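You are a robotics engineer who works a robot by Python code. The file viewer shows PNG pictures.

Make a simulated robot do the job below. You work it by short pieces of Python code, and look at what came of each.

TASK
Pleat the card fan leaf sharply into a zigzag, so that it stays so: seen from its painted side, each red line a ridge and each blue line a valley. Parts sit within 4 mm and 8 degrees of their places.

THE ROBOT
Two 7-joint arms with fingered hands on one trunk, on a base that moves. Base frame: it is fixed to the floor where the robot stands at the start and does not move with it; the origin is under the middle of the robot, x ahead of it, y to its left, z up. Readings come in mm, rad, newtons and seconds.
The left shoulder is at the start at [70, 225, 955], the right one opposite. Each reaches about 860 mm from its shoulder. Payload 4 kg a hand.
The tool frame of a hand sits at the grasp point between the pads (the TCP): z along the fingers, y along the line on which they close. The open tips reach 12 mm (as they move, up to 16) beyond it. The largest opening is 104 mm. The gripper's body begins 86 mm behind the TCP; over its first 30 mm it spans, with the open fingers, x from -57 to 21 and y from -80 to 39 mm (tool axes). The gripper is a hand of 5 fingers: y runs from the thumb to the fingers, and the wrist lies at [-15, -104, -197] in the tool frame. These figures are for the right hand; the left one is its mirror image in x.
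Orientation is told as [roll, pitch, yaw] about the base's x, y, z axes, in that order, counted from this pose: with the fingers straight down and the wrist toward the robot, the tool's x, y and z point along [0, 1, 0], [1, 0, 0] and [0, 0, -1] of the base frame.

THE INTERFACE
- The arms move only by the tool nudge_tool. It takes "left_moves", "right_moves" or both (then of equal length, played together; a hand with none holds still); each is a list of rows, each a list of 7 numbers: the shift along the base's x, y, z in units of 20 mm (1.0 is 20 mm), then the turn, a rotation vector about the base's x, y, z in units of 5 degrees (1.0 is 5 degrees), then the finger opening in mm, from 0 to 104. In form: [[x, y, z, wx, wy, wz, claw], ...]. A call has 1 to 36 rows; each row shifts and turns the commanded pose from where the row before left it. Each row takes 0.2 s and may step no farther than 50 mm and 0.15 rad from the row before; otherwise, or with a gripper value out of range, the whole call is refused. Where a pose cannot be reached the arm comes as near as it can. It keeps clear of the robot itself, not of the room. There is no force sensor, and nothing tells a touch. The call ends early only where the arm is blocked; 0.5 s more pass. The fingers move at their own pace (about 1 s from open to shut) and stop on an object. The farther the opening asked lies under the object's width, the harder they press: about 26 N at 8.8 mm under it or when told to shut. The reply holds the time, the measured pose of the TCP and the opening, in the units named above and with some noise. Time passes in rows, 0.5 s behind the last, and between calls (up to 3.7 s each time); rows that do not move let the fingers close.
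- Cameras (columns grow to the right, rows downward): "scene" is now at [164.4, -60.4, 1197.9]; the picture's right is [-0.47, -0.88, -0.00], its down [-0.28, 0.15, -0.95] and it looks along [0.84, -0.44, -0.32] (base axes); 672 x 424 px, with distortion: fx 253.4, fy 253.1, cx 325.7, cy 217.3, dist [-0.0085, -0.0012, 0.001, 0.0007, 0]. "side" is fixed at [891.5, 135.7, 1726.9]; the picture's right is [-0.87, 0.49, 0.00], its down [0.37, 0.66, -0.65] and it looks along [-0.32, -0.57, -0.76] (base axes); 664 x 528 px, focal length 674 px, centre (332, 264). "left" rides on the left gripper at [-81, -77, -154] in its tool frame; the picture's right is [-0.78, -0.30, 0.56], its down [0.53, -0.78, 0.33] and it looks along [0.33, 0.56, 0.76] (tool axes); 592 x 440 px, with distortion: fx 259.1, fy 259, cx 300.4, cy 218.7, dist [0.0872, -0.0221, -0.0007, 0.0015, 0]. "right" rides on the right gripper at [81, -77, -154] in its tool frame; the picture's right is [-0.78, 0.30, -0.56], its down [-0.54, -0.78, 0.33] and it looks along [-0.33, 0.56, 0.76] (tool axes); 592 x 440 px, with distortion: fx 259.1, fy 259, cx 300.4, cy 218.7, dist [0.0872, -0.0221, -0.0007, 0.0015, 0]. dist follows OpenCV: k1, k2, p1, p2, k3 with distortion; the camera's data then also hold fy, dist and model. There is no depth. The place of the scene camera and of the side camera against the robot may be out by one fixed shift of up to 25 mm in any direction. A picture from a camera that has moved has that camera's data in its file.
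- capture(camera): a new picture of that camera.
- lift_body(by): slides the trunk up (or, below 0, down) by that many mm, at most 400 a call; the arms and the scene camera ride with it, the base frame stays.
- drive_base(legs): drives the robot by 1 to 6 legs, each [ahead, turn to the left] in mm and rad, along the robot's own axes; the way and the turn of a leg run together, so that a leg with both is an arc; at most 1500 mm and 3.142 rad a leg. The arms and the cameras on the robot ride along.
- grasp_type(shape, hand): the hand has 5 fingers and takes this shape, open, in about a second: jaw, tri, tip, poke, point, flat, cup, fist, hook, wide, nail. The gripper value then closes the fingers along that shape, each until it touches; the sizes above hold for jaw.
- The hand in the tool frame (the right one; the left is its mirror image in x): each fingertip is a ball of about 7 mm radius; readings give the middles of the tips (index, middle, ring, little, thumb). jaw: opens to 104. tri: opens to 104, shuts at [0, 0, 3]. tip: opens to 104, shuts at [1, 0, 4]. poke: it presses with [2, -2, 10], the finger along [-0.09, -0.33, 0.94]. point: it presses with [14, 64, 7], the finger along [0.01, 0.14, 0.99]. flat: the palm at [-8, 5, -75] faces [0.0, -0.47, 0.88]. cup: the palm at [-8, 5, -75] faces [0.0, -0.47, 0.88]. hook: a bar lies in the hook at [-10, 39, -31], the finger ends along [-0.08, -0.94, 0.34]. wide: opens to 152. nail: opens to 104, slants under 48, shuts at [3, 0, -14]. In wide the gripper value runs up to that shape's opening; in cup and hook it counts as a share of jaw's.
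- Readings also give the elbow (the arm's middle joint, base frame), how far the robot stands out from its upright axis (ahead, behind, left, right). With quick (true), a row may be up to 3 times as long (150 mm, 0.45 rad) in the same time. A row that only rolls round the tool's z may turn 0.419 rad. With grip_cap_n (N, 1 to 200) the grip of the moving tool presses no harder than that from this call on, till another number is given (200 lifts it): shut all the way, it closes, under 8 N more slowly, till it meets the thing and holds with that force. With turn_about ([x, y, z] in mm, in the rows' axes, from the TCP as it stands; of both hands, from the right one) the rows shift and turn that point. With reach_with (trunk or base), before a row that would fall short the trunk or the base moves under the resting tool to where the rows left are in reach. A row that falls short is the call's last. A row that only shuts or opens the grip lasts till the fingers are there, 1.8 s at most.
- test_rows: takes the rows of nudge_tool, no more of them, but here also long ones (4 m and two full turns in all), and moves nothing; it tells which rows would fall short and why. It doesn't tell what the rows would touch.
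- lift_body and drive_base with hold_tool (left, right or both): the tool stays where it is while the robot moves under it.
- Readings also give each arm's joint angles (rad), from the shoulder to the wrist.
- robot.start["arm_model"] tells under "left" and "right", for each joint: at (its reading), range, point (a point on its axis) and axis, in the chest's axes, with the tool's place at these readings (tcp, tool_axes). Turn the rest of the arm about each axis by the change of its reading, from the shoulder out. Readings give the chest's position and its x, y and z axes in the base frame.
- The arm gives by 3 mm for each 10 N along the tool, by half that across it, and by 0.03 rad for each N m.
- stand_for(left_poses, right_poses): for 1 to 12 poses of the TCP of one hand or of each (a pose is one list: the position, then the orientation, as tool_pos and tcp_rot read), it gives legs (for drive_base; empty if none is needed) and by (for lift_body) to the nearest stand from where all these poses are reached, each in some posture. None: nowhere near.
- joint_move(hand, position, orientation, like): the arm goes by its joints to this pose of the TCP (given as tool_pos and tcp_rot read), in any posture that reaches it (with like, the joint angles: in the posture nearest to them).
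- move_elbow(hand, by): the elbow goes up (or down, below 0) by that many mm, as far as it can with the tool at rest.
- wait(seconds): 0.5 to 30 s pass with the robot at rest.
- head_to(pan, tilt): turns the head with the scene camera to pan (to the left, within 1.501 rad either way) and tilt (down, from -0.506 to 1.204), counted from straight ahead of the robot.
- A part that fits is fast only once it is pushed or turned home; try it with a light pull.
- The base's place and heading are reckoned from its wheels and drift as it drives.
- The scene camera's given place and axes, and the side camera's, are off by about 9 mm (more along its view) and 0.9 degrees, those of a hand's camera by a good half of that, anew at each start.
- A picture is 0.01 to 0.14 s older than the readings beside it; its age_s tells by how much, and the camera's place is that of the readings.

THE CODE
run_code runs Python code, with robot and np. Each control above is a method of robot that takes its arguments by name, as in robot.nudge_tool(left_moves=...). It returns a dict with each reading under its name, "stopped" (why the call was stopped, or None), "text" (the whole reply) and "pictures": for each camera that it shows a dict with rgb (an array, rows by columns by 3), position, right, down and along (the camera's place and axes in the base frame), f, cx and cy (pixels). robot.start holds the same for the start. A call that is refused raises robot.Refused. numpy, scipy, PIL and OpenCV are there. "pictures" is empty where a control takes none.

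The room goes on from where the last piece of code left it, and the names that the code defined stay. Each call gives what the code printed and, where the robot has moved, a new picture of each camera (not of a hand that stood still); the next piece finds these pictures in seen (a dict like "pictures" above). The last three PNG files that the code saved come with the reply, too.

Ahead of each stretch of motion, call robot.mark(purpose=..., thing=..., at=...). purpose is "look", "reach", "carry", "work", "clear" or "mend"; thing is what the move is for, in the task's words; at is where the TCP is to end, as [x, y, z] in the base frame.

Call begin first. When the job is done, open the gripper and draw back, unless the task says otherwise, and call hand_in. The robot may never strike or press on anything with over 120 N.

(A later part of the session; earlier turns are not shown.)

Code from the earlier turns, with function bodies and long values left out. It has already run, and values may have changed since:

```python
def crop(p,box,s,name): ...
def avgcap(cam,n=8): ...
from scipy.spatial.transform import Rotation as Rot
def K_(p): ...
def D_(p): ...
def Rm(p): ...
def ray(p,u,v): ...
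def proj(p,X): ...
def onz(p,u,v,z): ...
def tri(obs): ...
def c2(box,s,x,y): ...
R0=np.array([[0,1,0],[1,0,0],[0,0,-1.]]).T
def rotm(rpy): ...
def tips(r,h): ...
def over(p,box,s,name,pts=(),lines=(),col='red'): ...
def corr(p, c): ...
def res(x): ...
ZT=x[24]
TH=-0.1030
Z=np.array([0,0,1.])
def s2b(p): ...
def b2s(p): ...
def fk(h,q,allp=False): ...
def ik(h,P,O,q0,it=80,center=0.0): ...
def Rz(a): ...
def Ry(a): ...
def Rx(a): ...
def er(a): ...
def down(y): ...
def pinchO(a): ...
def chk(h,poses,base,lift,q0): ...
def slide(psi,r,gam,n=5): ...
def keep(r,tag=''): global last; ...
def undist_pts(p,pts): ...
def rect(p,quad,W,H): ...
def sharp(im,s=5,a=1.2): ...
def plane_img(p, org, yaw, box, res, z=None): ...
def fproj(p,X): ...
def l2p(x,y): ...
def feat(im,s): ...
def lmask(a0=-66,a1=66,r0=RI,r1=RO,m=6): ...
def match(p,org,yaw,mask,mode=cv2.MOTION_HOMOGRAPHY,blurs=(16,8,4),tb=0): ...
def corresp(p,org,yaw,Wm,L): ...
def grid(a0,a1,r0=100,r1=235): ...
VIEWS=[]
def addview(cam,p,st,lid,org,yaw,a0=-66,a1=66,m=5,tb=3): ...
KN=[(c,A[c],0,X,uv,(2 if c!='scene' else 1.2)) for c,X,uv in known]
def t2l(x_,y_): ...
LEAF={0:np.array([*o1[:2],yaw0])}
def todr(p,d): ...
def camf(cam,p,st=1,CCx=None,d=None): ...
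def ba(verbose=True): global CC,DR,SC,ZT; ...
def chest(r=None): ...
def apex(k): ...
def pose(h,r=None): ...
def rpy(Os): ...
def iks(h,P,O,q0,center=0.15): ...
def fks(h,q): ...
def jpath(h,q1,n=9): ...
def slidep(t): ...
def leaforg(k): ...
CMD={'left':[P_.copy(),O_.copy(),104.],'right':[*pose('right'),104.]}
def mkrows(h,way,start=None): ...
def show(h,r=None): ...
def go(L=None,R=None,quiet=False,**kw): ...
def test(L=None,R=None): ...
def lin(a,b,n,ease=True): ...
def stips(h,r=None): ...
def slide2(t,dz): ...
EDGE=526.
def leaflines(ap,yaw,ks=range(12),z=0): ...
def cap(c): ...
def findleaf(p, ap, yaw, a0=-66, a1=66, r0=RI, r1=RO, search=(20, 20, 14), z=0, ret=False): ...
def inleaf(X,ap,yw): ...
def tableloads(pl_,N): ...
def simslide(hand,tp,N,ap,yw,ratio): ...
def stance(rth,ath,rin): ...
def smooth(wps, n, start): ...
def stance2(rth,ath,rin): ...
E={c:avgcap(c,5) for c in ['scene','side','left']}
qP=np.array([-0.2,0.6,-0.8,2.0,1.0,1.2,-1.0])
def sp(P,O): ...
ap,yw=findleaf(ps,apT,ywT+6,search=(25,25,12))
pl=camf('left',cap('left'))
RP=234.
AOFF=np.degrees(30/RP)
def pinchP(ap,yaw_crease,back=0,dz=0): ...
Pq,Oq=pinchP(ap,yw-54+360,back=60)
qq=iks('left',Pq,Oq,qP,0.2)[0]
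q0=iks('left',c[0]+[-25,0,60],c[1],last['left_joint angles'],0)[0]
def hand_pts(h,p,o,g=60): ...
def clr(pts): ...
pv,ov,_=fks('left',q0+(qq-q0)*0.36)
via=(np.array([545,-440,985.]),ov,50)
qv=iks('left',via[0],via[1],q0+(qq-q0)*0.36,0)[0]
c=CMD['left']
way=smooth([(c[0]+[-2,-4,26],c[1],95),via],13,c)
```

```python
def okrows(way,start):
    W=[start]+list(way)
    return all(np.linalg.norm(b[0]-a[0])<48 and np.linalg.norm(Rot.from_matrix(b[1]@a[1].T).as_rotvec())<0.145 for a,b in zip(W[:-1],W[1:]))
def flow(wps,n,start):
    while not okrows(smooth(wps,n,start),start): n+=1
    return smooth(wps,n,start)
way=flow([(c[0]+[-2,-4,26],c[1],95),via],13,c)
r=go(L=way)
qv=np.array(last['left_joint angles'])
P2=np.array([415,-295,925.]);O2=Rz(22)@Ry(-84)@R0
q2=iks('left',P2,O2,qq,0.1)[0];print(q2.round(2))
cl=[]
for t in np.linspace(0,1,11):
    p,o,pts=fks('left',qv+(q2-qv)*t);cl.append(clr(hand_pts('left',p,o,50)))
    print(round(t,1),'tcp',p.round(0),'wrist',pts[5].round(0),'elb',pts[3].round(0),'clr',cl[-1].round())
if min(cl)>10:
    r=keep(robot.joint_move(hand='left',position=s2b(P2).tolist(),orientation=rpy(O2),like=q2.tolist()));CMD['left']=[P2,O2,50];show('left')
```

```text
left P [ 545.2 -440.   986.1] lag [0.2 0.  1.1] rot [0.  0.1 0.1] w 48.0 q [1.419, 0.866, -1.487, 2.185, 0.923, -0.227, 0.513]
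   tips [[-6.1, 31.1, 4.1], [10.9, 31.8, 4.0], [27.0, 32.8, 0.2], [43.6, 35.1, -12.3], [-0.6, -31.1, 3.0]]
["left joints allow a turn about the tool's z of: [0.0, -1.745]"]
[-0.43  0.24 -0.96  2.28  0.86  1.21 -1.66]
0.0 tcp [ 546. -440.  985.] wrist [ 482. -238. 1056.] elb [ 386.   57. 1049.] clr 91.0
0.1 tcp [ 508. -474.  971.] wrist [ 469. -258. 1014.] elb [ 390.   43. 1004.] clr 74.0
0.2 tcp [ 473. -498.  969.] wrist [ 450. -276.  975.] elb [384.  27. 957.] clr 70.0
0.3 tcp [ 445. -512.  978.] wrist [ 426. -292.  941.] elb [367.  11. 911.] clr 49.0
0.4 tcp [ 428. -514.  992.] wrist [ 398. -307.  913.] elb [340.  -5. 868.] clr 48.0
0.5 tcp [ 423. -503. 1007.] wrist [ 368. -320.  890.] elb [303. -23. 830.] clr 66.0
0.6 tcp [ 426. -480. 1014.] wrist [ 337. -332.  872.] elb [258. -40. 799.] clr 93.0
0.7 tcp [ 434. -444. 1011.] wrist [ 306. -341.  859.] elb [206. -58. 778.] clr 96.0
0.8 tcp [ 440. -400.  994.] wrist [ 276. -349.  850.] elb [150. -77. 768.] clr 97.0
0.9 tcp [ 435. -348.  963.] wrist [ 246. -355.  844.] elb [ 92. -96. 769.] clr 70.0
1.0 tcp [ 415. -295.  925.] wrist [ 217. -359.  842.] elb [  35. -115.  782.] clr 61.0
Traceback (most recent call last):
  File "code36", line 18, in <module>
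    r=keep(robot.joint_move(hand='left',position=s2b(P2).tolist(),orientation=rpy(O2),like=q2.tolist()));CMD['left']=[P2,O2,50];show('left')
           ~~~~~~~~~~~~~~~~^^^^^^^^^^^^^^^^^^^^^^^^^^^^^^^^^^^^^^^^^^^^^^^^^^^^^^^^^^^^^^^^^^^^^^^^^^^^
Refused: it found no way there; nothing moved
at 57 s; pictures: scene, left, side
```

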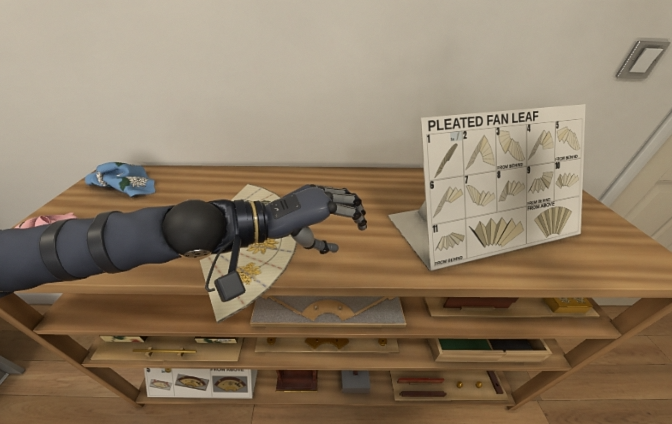

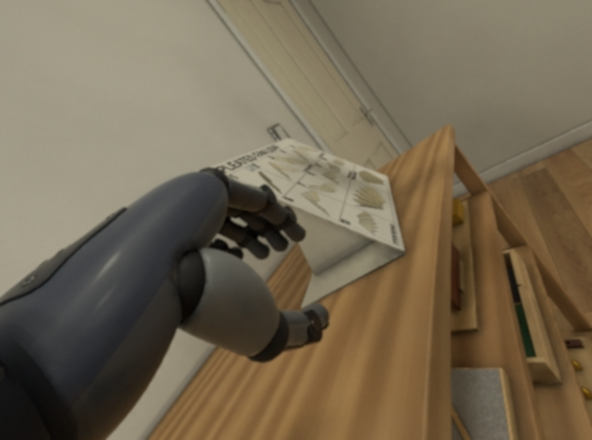

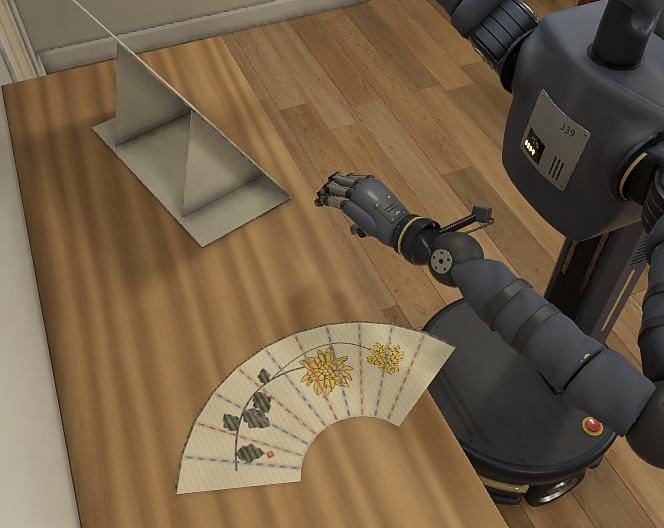

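```python
F={c_:avgcap(c_,4) for c_ in ['scene','side']}
ap,yw=findleaf(camf('side',F['side']),ap,yw,search=(5,5,2));findleaf(camf('scene',F['scene']),ap,yw,search=(5,5,2))
Pq,Oq=pinchP(ap,yw-54+360,back=45);Pg,_=pinchP(ap,yw-54+360)
for P2,O2 in [(np.array([450,-290,905.]),Rz(30)@Ry(-90)@R0),(Pq+Z*20,Oq),(Pq,Oq),(Pg,Oq)]:
    q2=iks('left',P2,O2,qq,0.1)[0];print(P2,q2.round(2),fks('left',q2)[2][5].round())
    print('  clr',[round(clr(hand_pts('left',*fks('left',qv+(q2-qv)*t)[:2],50))) for t in np.linspace(0,1,13)])
    print('  ',robot.stand_for(left_poses=[sp(P2,O2)])['text'].replace('\n',' '))
# rows along the joint path
P2,O2=np.array([450,-290,905.]),Rz(30)@Ry(-90)@R0
q2=iks('left',P2,O2,qq,0.1)[0]
way=[(*fks('left',qv+(q2-qv)*t)[:2],50) for t in np.linspace(0,1,22)[1:]]
test(L=way+lin(way[-1],(Pq,Oq,50),3)+lin((Pq,Oq,50),(Pg,Oq,50),2))
```

```text
leaf [672.21 -96.62 -82.84] inl 0.85
leaf [672.64 -98.04 -82.99] inl 0.34
[ 450. -290.  905.] [-0.33  0.14 -0.85  2.07  0.79  1.29 -1.58] [ 272. -376.  801.]
  clr [91, 83, 82, 61, 40, 29, 32, 46, 57, 50, 48, 42, 18]
   legs: [] by: 0.0
[ 443.12608383 -261.93371892  882.06183649] [-0.37  0.13 -0.77  2.02  0.76  1.37 -1.53] [ 274. -365.  778.]
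  clr [91, 85, 86, 60, 37, 22, 22, 36, 44, 33, 35, 21, 22]
   legs: [] by: 0.0
[ 443.12608383 -261.93371892  862.06183649] [-0.38  0.13 -0.76  1.95  0.75  1.4  -1.47] [ 274. -365.  758.]
  clr [91, 85, 87, 58, 32, 15, 13, 28, 29, 19, 28, 2, 22]
   legs: [] by: 0.0
[ 479.61696751 -235.60093691  862.06183649] [-0.32  0.15 -0.67  1.95  0.83  1.34 -1.44] [ 311. -339.  758.]
  clr [91, 89, 94, 68, 43, 21, 8, 9, 25, 12, -4, 6, -8]
   legs: [] by: 0.0
every row is in reach
left fingertips at the last pose, as now bent (base frame): [[460.0, -287.0, 893.0], [451.0, -272.0, 894.0], [440.0, -260.0, 895.0], [421.0, -252.0, 897.0], [456.0, -282.0, 831.0]]
at 57 s; pictures: scene, side
```

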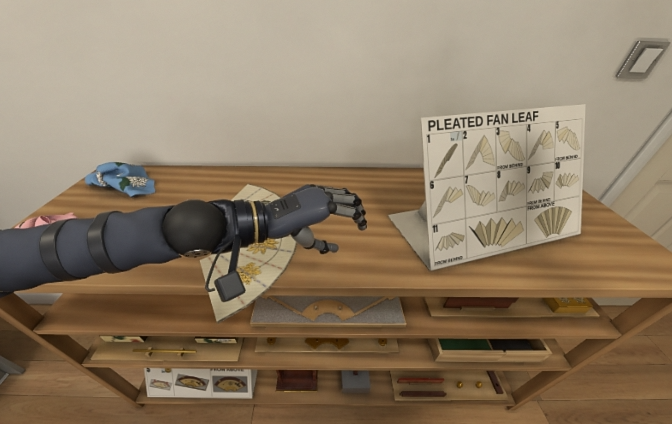

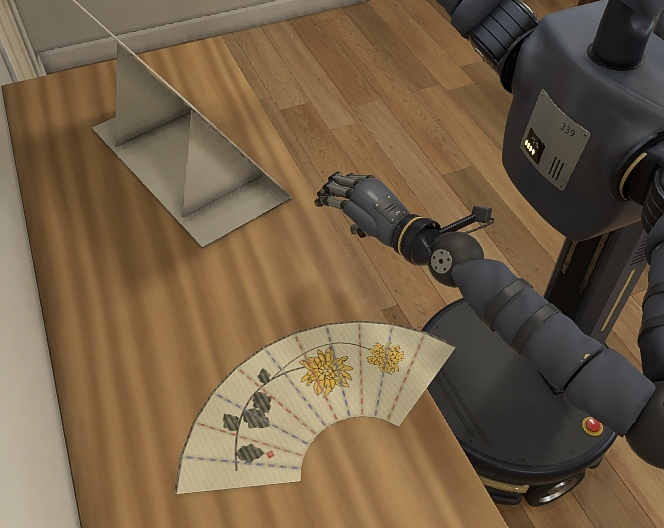

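```python
try:
    r=keep(robot.joint_move(hand='left',position=s2b(P2).tolist(),orientation=rpy(O2),like=q2.tolist()));CMD['left']=[P2,O2,50];show('left')
except robot.Refused as e:
    print(e);r=go(L=way)
Pq,Oq=pinchP(ap,yw-54+360,back=34)
r=go(L=flow([(Pq+Z*10+er(216)*8,Oq,44),(Pq,Oq,40)],5,CMD['left']))
```

```text
it found no way there; nothing moved
Traceback (most recent call last):
  File "code38", line 5, in <module>
    print(e);r=go(L=way)
               ~~^^^^^^^
  File "code20", line 18, in go
    r=keep(robot.nudge_tool(**a,**kw))
           ~~~~~~~~~~~~~~~~^^^^^^^^^^
Refused: row 16 steps farther than a row can; nothing moved
at 57 s; pictures: scene, side
```

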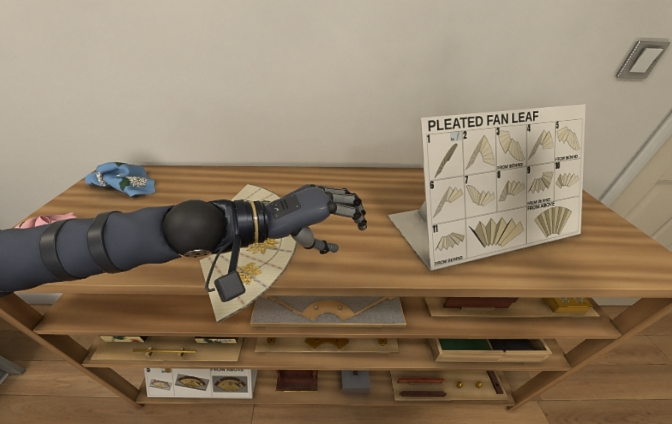

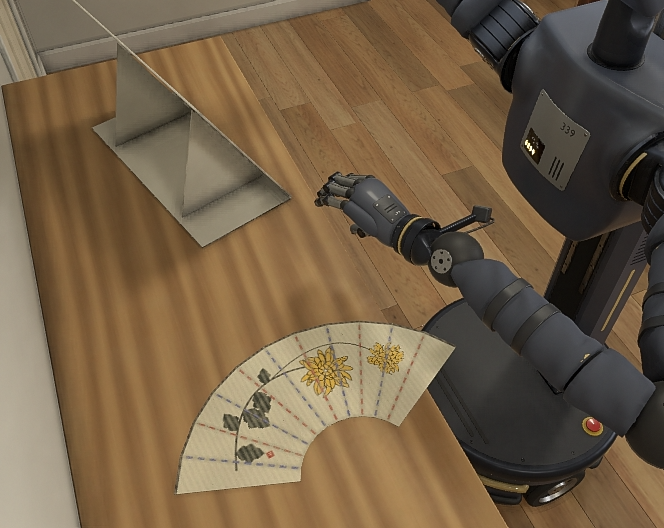

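```python
way=[(*fks('left',qv+(q2-qv)*t)[:2],50) for t in np.linspace(0,1,26)[1:-1]]+[(P2,O2,50)]
print(okrows(way,CMD['left']))
r=go(L=way)
print(b2s(r['left_elbow']))
```

```text
False
Traceback (most recent call last):
  File "code39", line 4, in <module>
    r=go(L=way)
  File "code20", line 18, in go
    r=keep(robot.nudge_tool(**a,**kw))
           ~~~~~~~~~~~~~~~~^^^^^^^^^^
Refused: row 25 steps farther than a row can; nothing moved
at 57 s; pictures: scene, side
```

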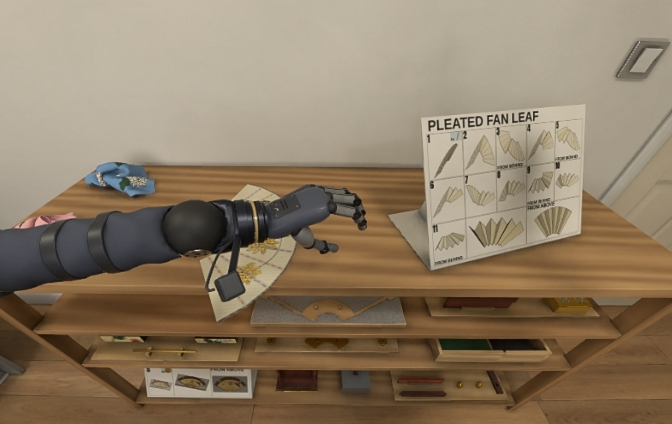

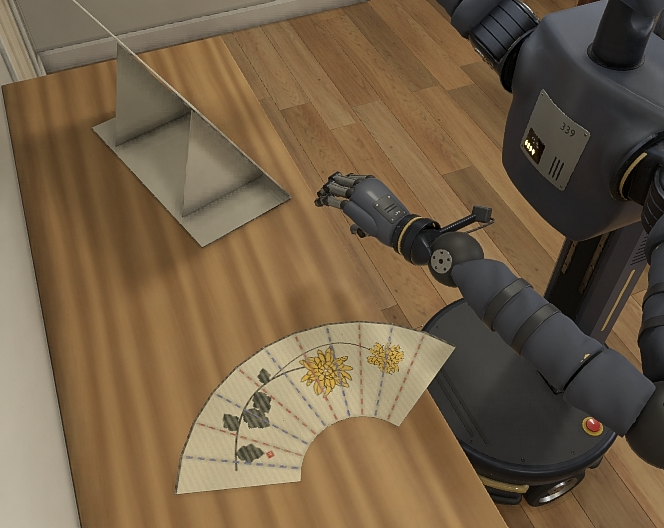

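```python
def resample(dense,start,dp=36,da=0.125):
    W=[start]+list(dense)
    s_=np.r_[0,np.cumsum([max(np.linalg.norm(b[0]-a[0])/dp,np.linalg.norm(Rot.from_matrix(b[1]@a[1].T).as_rotvec())/da,1e-6) for a,b in zip(W[:-1],W[1:])])]
    n=int(np.ceil(s_[-1]));out=[]
    for x_ in np.linspace(0,s_[-1],n+1)[1:]:
        i=min(np.searchsorted(s_,x_,side='right')-1,len(W)-2);t=(x_-s_[i])/(s_[i+1]-s_[i]);a,b=W[i],W[i+1]
        out.append((a[0]+(b[0]-a[0])*t,Rot.from_rotvec(Rot.from_matrix(b[1]@a[1].T).as_rotvec()*t).as_matrix()@a[1],a[2]+(b[2]-a[2])*t))
    return out
way=resample([(*fks('left',qv+(q2-qv)*t)[:2],50) for t in np.linspace(0,1,60)[1:-1]]+[(P2,O2,50)],CMD['left'])
print(len(way),okrows(way,CMD['left']))
r=go(L=way)
print(b2s(r['left_elbow']))
```

```text
23 True
left P [ 449.3 -289.7  904.8] lag [-0.7  0.3 -0.2] rot [ 0.2  0.3 -0.1] w 49.6 q [-0.499, -0.028, -0.675, 2.066, 0.579, 1.131, -1.365]
   tips [[-5.2, 32.6, 3.6], [10.9, 31.8, 4.0], [27.7, 31.6, -0.4], [43.6, 35.1, -12.3], [0.0, -33.2, 2.9]]
["left joints allow a turn about the tool's z of: [0.873, -0.349]"]
[  13.22002933 -198.89484866  788.1       ]
at 62 s; pictures: scene, left, side
```

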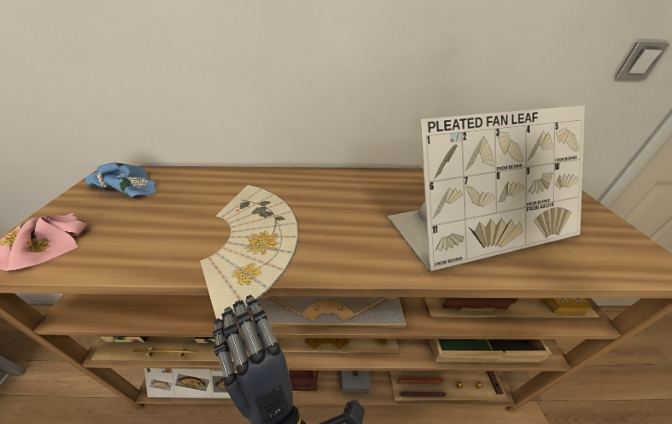

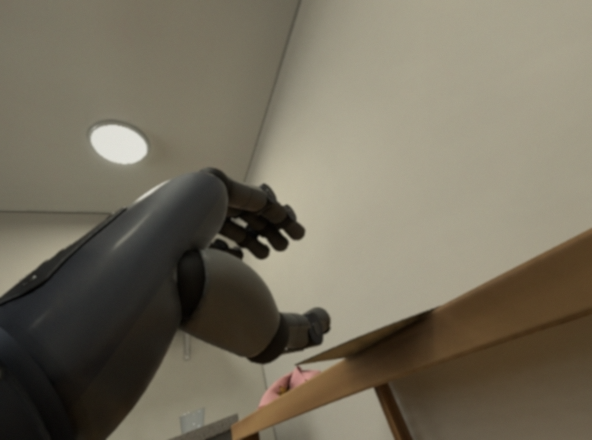

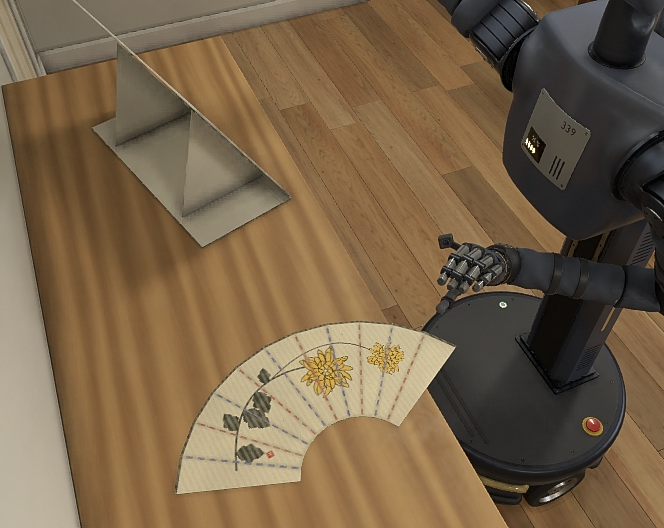

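```python
G={c_:avgcap(c_,3) for c_ in ['scene','side','left']}
edge=[s2b([[EDGE,v,ZT] for v in np.linspace(-500,200,15)])]
over(camf('left',G['left']),(240,200,480,400),5,'a.png',tips(last,'left'),leaflines(ap,yw,range(8,12))+edge)
over(camf('side',G['side']),(400,230,520,370),7,'b.png',tips(last,'left'),leaflines(ap,yw,range(8,12))+edge)
over(camf('scene',G['scene']),(190,250,310,350),9,'c.png',tips(last,'left'),leaflines(ap,yw,range(8,12))+edge)
```

```text
at 62 s; pictures: a.png, b.png, c.png
```

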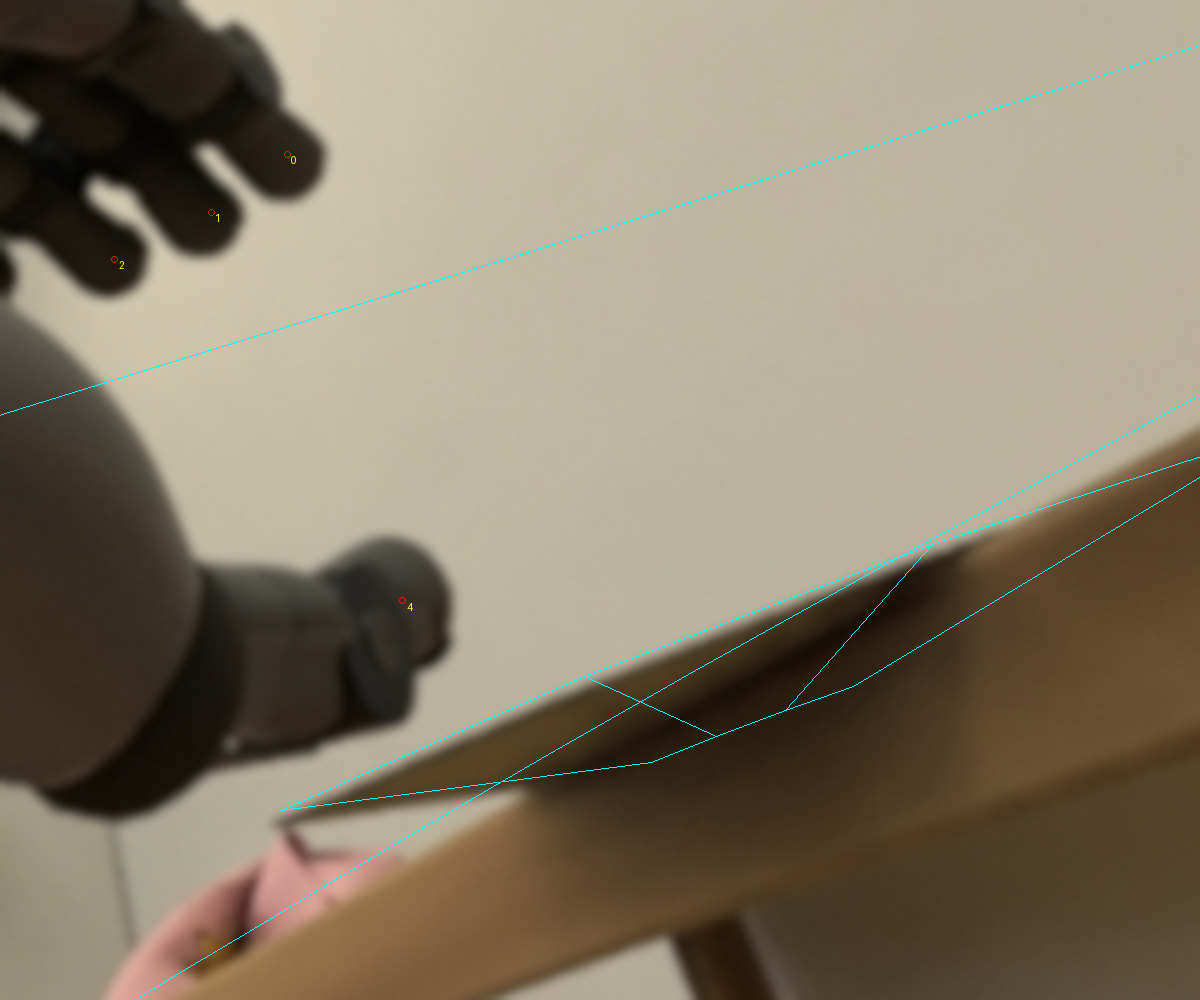

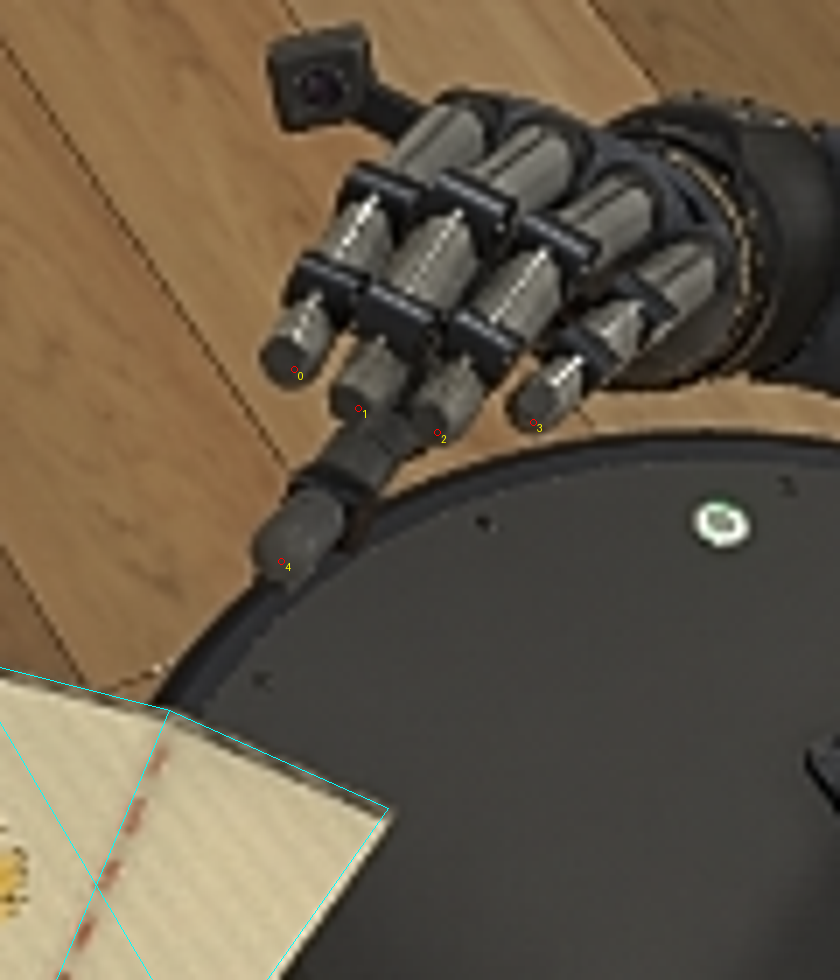

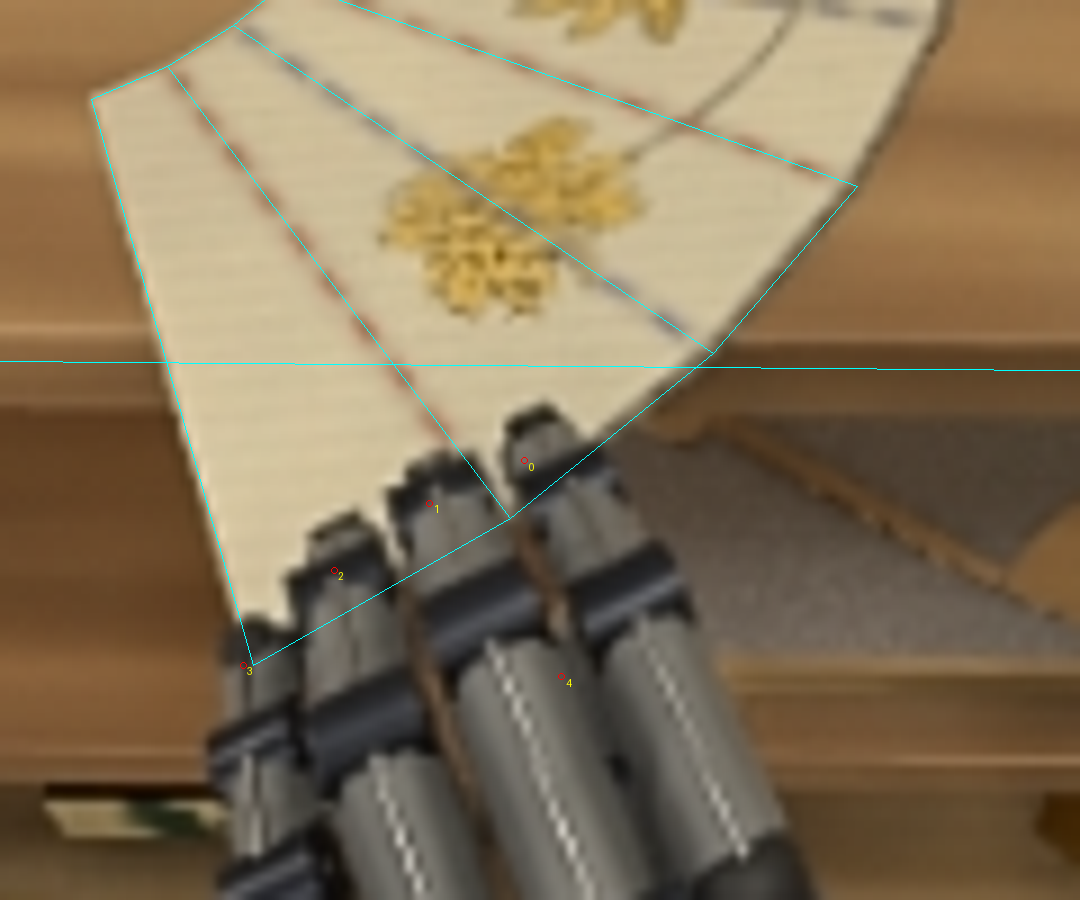

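```python
TL=tips(last,'left')
for i,uv in enumerate([(293,352),(360,387),(438,410),(535,403),(288,545)]): KN.append(('side',G['side'],1,TL[i],c2((400,230),7,*uv),0.8))
for i,uv in [(0,(283,157)),(1,(201,213)),(2,(106,255)),(4,(392,597))]: KN.append(('left',G['left'],1,TL[i],c2((240,200),5,*uv),1.5))
LEAF[1]=np.array([*s2b(ap)[:2],yw+np.degrees(TH)])
def addview(cam,p,st,lid,org,yaw,a0=-66,a1=66,m=5,tb=3):
    pc=camf(cam,p,st);Wm,cc=match(pc,org,yaw,lmask(a0,a1,m=m),tb=tb,blurs=(8,6,4))
    L=grid(a0+4,a1-4);uv=corresp(pc,org,yaw,Wm,L)
    VIEWS.append((cam,p,st,lid,L,uv));print(cam,st,round(cc,3),(uv-fproj(pc,L@Rz(yaw).T+org)).round(1).tolist())
addview('side',G['side'],1,1,*leaforg(1),-36,66,m=4,tb=0)
addview('scene',G['scene'],1,1,*leaforg(1),-36,66,m=4,tb=3)
addview('left',pl if False else [r_ for r_ in [E['left']]][0],1,0,*leaforg(0)) if False else None
# trust the earlier, far pictures of the first stand less
KN[:]=[(c_,p_,s_,X_,uv_,sg_*(2 if s_==0 else 1)) for c_,p_,s_,X_,uv_,sg_ in KN]
ba(True)
ap,yw=apex(1);ap[2]=ZT
Cs=camf('side',G['side']);print([b2s(onz(Cs,*uv,ZT)).round(1) for uv in [(451,432),(516,527)]], b2s(onz(camf('scene',G['scene']),*c2((190,250),9,900,343),ZT)))
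```

```text
side 1 0.985 [[0.1, -0.2], [0.9, -0.6], [-0.1, -0.1], [-0.0, 0.0], [-0.4, -0.3], [-0.3, 0.1]]
scene 1 0.98 [[0.5, -0.2], [0.8, 0.2], [0.4, -0.2], [0.5, -0.2], [0.4, -0.2], [0.2, -0.2]]
side 0 0 0.15 [0.02 0.01]
scene 0 0 0.58 [ 0.41 -0.67]
right 0 0 0.21 [-0.22  0.06]
left 0 0 0.22 [-0.18 -0.04]
scene 1 0 0.38 [-0.31  0.31]
left 1 0 0.17 [0.16 0.06]
right 1 0 0.5 [ 0.33 -0.11]
left 1 0 0.28 [ 0.08 -0.11]
side 1 1 0.22 [-0.08 -0.03]
scene 1 1 0.23 [-0.2   0.07]
 kn side 0 [ 0.6 -2.5] kn side 0 [ 1.8 -1.6] kn side 0 [ 0.1 -1.7] kn side 0 [ 0.1 -1.2] kn scene 0 [ 2.4 -1. ] kn scene 0 [ 0.5 -1.9] kn scene 0 [ 1.5 -2.4] kn scene 0 [ 1.9 -3.1] kn scene 0 [3.6 0.1] kn scene 0 [6.  0.6] kn right 0 [ 1.1 -0.1] kn right 0 [ 1.6 -0.6] kn right 0 [2.2 0.8] kn right 0 [4.5 4.3] kn left 0 [-1.4  1.3] kn left 0 [-1.8  0.7] kn left 0 [-2.6  0.8] kn left 0 [-5.2  1.8] kn scene 1 [0.2 0.1] kn scene 1 [-0.1  0.6] kn scene 1 [-0.1  0.1] kn scene 1 [0.3 0.4] kn scene 1 [-0.4  0.2] kn side 1 [-1.8 -0.6] kn side 1 [-0.2  0.1] kn side 1 [-0.4  0.9] kn side 1 [0.5 0.3] kn side 1 [0.2 0.7] kn side 1 [0.4 0.9] kn side 1 [0.3 0.3] kn side 1 [-0.4  0.2] kn left 1 [-0.5 -0.4] kn left 1 [0.7 0.1] kn left 1 [0.3 1.2] kn left 1 [0.7 1.4] pt cardA side [-0.5  0.8] pt cardA scene [ 0.3 -0.5] pt cardA right [0.2 0.2] pt cardB side [ 0.2 -1.9] pt cardB scene [0.6 0.1] pt tabFR side [ 0.2 -0.1] pt tabFR scene [-0.1 -0.4] pt cardB scene [-2.7  2.3] pt cardB right [ 0.4 -0.7] pt cardB left [-0.1 -0.2] pt cardA left [0.3 1. ]
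cost 43.541276030918944 ZT 861.3959874437146 0.6404516671767517 drift [-15.49  -9.75  -0.22] scale 0.9989587088774371 0.0022766429547016655
side [10.4  4.2 -0.6] [-0.49 -0.2   0.35]
scene [-1.7 11.7 -7.7] [-0.24  0.25 -0.83]
right [ 6.2  4.2 16.2] [ 0.1  -0.08 -0.1 ]
left [ 0.3 -1.8  8.5] [-0.21 -0.3  -0.12]
leaf 0 [ 705.4 -349.3    0. ] -0.15 [0.49 0.59 0.14]
leaf 1 [674.2 -96.4   0. ] -83.21 [0.65 0.57 0.15]
[array([ 538.5, -101.9,  861.4]), array([528.6,  43.5, 861.4])] [ 533.44073639 -339.91303841  861.39598744]
at 62 s; pictures: none, as the robot has not moved
```

```python
EDGE=533.;ZT=861.6;ap[2]=ZT
AP1=np.array([EDGE+205,-200,ZT])
OA=Rz(75)@Ry(-33)@R0
TIPA=np.array([2,-2,3.])
def tipA(X,O=None,g=0):
    O=OA if O is None else O
    return (np.array(X,float)-O@TIPA,O,g)
Pq,Oq=pinchP(ap,yw-54+360,back=34);Pg,_=pinchP(ap,yw-54+360)
robot.mark(purpose="reach",thing="end panel of the fan leaf",at=s2b(Pg).round(0).tolist())
keep(robot.grasp_type(shape='poke',hand='right'));print(last['right_fingertips'],last['right_grip_width'])
CMD['right']=[*pose('right'),104.]
hov=tipA([560,-330,975],g=104)
Rw=flow([(np.array([505,-600,1170.]),Rz(35)@Ry(-15)@R0,104),hov],20,CMD['right'])
Lw=flow([(Pq+Z*8+er(216)*6,Oq,44),(Pq-er(216)*14,Oq,38),(Pg,Oq,30)],len(Rw),CMD['left'])
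test(L=Lw,R=Rw)
```

```text
[[1.4, 2.4, 3.6], [-9.3, -3.3, -41.7], [-25.2, -6.4, -49.4], [-37.5, -8.3, -56.3], [10.8, -0.1, -37.6]] 0.0
every row is in reach
left fingertips at the last pose, as now bent (base frame): [[460.0, -286.0, 894.0], [452.0, -271.0, 894.0], [441.0, -259.0, 894.0], [422.0, -251.0, 897.0], [457.0, -281.0, 829.0]]
right fingertips at the last pose, as now bent (base frame): [[524.0, -381.0, 976.0], [523.0, -414.0, 1011.0], [535.0, -426.0, 1015.0], [546.0, -435.0, 1020.0], [506.0, -401.0, 1010.0]]
at 63 s; pictures: scene, right, side
```

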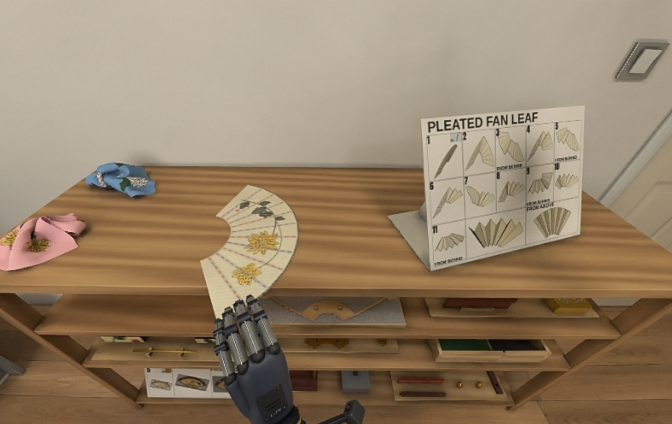

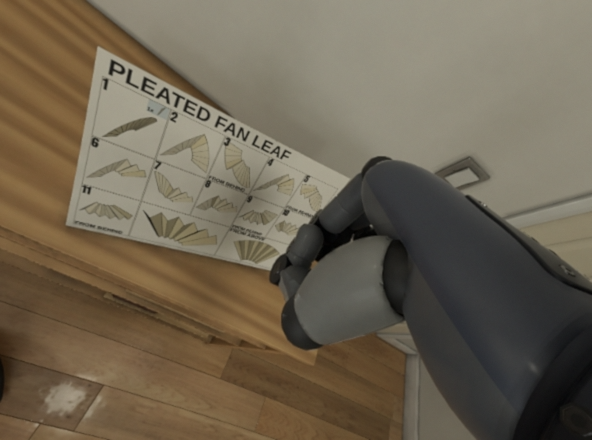

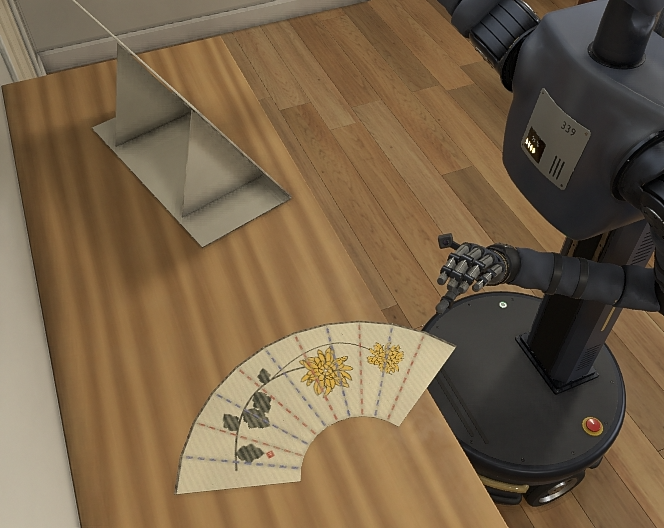

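```python
TIPA=np.array([1.4,2.4,3.6])
r=go(L=Lw,R=Rw)
print(inleaf(stips('left'),ap,yw).round(1),b2s(r['right_elbow']))
```

```text
left P [ 480.4 -233.8  863. ] lag [-0.3  0.3  1.4] rot [-0.2  0.1 -0.2] w 31.1 q [-0.262, 0.223, -0.74, 1.953, 0.908, 1.401, -1.491]
   tips [[-6.3, 21.6, 3.7], [10.8, 21.9, 4.2], [28.9, 22.1, 0.2], [41.8, 25.5, -11.6], [-0.1, -22.8, 2.1]]
right P [ 561.7 -329.5  977.2] lag [-0.3  1.  -1.4] rot [ 0.1  0.1 -0.1] w 0.0 q [1.573, 0.653, -1.564, 1.974, 1.569, -0.356, 0.012]
   tips [[1.5, 0.0, 3.0], [-8.9, -4.0, -46.4], [-24.0, -7.1, -54.7], [-37.3, -8.5, -61.3], [6.4, -2.9, -40.9]]
["left joints allow a turn about the tool's z of: [1.222, -1.571]", "right joints allow a turn about the tool's z of: [0.0, 0.0]"]
[[233.9 -59.9  23. ]
 [233.5 -64.1  23.3]
 [239.  -68.4  23.4]
 [252.5 -71.   26.9]
 [235.6 -61.4 -21.4]] [ 429.82895077 -815.52800263 1083.        ]
at 68 s; pictures: scene, right, left, side
```

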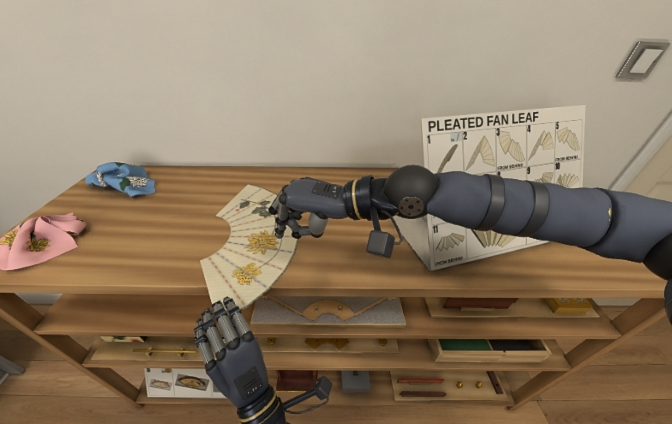

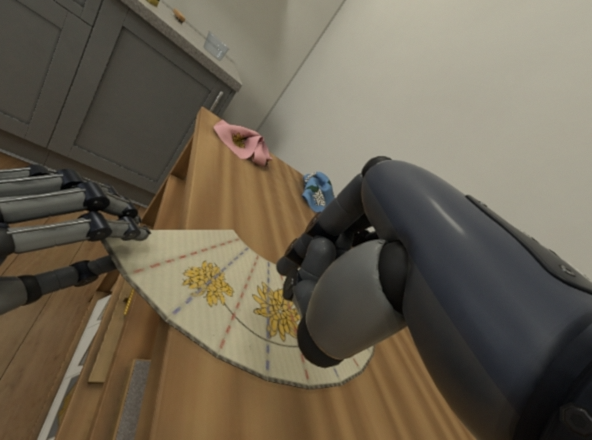

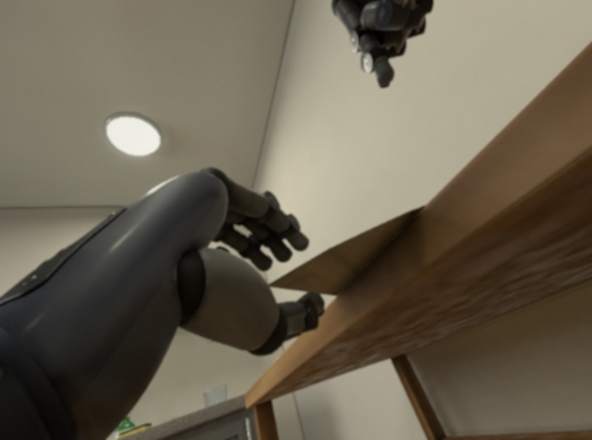

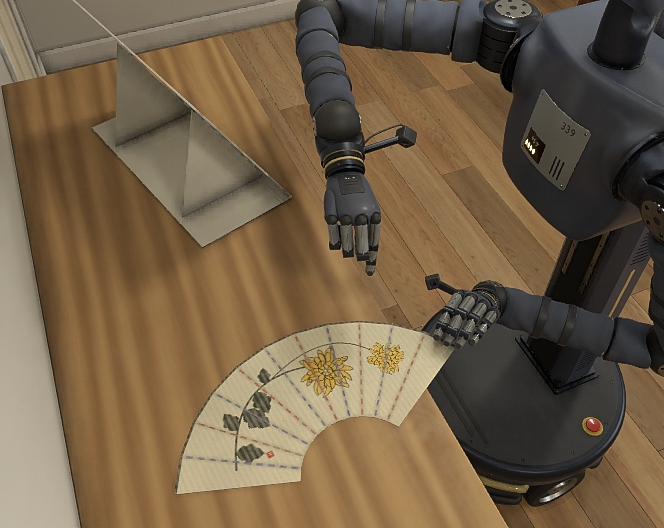

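```python
H={c_:avgcap(c_,3) for c_ in ['right','left','side']};rH=last
c=CMD['left']
r=go(L=[(c[0],c[1],12),(c[0],c[1],0)])
ps=camf('side',cap('side'));ap,yw=findleaf(ps,ap,yw,-42,66,search=(5,5,2));print(inleaf(stips('left'),ap,yw).round(1))
def carry(ap,yw,apT,ywT,n,dz=0,start=None):
    c=start or CMD['left'];d=(c[0]-ap)@Rz(yw);PT_=apT+Rz(ywT)@d+Z*dz
    return lin(c,(PT_,Rz(ywT-yw)@c[1],c[2]),n)
way=carry(ap,yw,AP1,-132,14,0.5)
robot.mark(purpose="carry",thing="fan leaf",at=s2b(way[-1][0]).round(0).tolist())
r=go(L=way)
ps=camf('side',cap('side'));ap,yw=findleaf(ps,AP1,-130,-30,66,search=(15,15,8));print(inleaf(stips('left'),ap,yw).round(1))
```

```text
left P [ 480.5 -233.8  862.9] lag [-0.2  0.3  1.3] rot [-0.1  0.  -0.2] w 6.8 q [-0.262, 0.223, -0.738, 1.951, 0.908, 1.401, -1.491]
   tips [[-6.8, 11.5, 4.2], [10.8, 6.1, 4.0], [28.4, 5.1, 1.4], [43.6, 6.9, -11.9], [0.7, -14.2, 3.4]]
["left joints allow a turn about the tool's z of: [1.222, -1.571]"]
leaf [674.84 -96.22 -83.2 ] inl 0.89
[[234.  -59.8  12.8]
 [234.4 -64.1   7.4]
 [238.4 -68.3   6.4]
 [253.8 -71.4   8.2]
 [234.8 -61.7 -12.9]]
left P [ 506.6 -144.5  862.4] lag [0.3 0.3 0.3] rot [ 0.  -0.2 -0. ] w 0.2 q [-0.298, 1.051, -0.635, 2.014, 1.061, 1.244, -0.538]
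   tips [[-7.0, 5.6, 2.6], [12.7, 4.6, 4.3], [28.2, 0.8, 0.6], [43.2, 3.3, -12.9], [-0.6, -3.2, 1.1]]
["left joints allow a turn about the tool's z of: [2.269, -1.92]"]
leaf [ 735.35 -196.81 -130.33] inl 0.88
[[232.2 -60.8   6.4]
 [230.6 -65.7   5.4]
 [235.5 -69.4   1.6]
 [251.  -72.5   4.1]
 [233.5 -62.4  -2.4]]
at 73 s; pictures: scene, left, side
```

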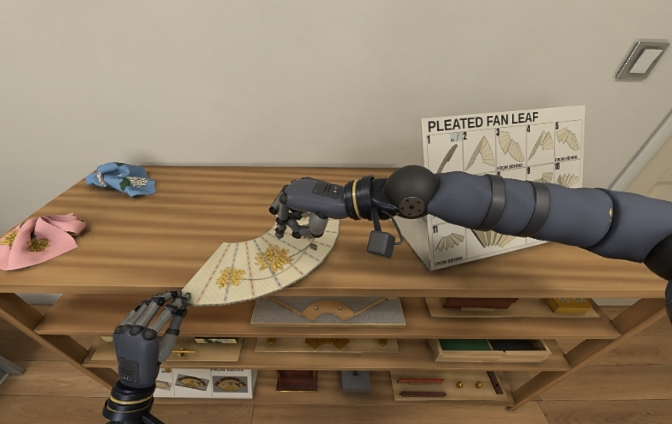

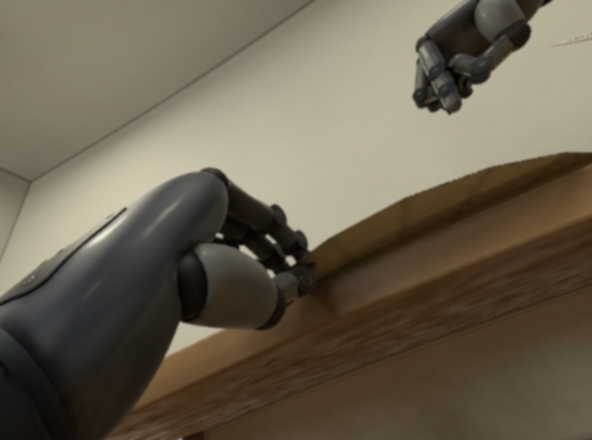

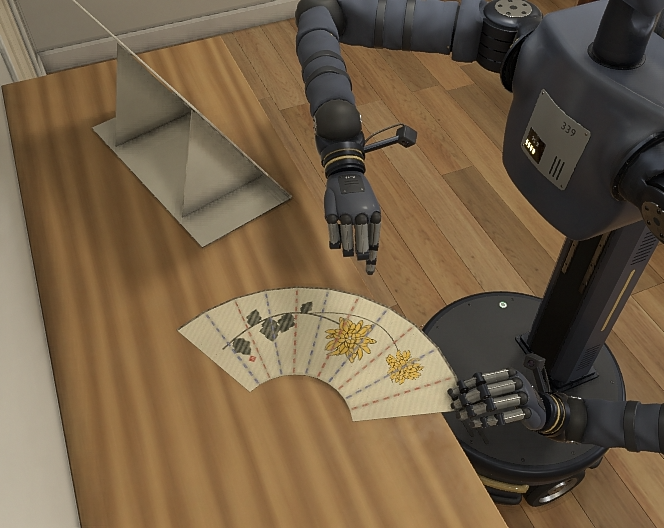

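```python
I_={c_:avgcap(c_,3) for c_ in ['right','left','side','scene']}
LEAF[2]=np.array([*s2b(ap)[:2],yw+np.degrees(TH)])
over(camf('right',I_['right']),(60,150,400,440),3.5,'a.png',np.vstack([tips(last,'left'),tips(last,'right')]),leaflines(ap,yw))
over(camf('left',I_['left']),(230,50,530,330),4,'b.png',np.vstack([tips(last,'left'),tips(last,'right')]),leaflines(ap,yw,range(7,12)))
over(camf('side',I_['side']),(330,240,520,440),5,'c.png',np.vstack([tips(last,'left'),tips(last,'right')]),leaflines(ap,yw,range(7,12)))
```

```text
at 73 s; pictures: a.png, b.png, c.png
```

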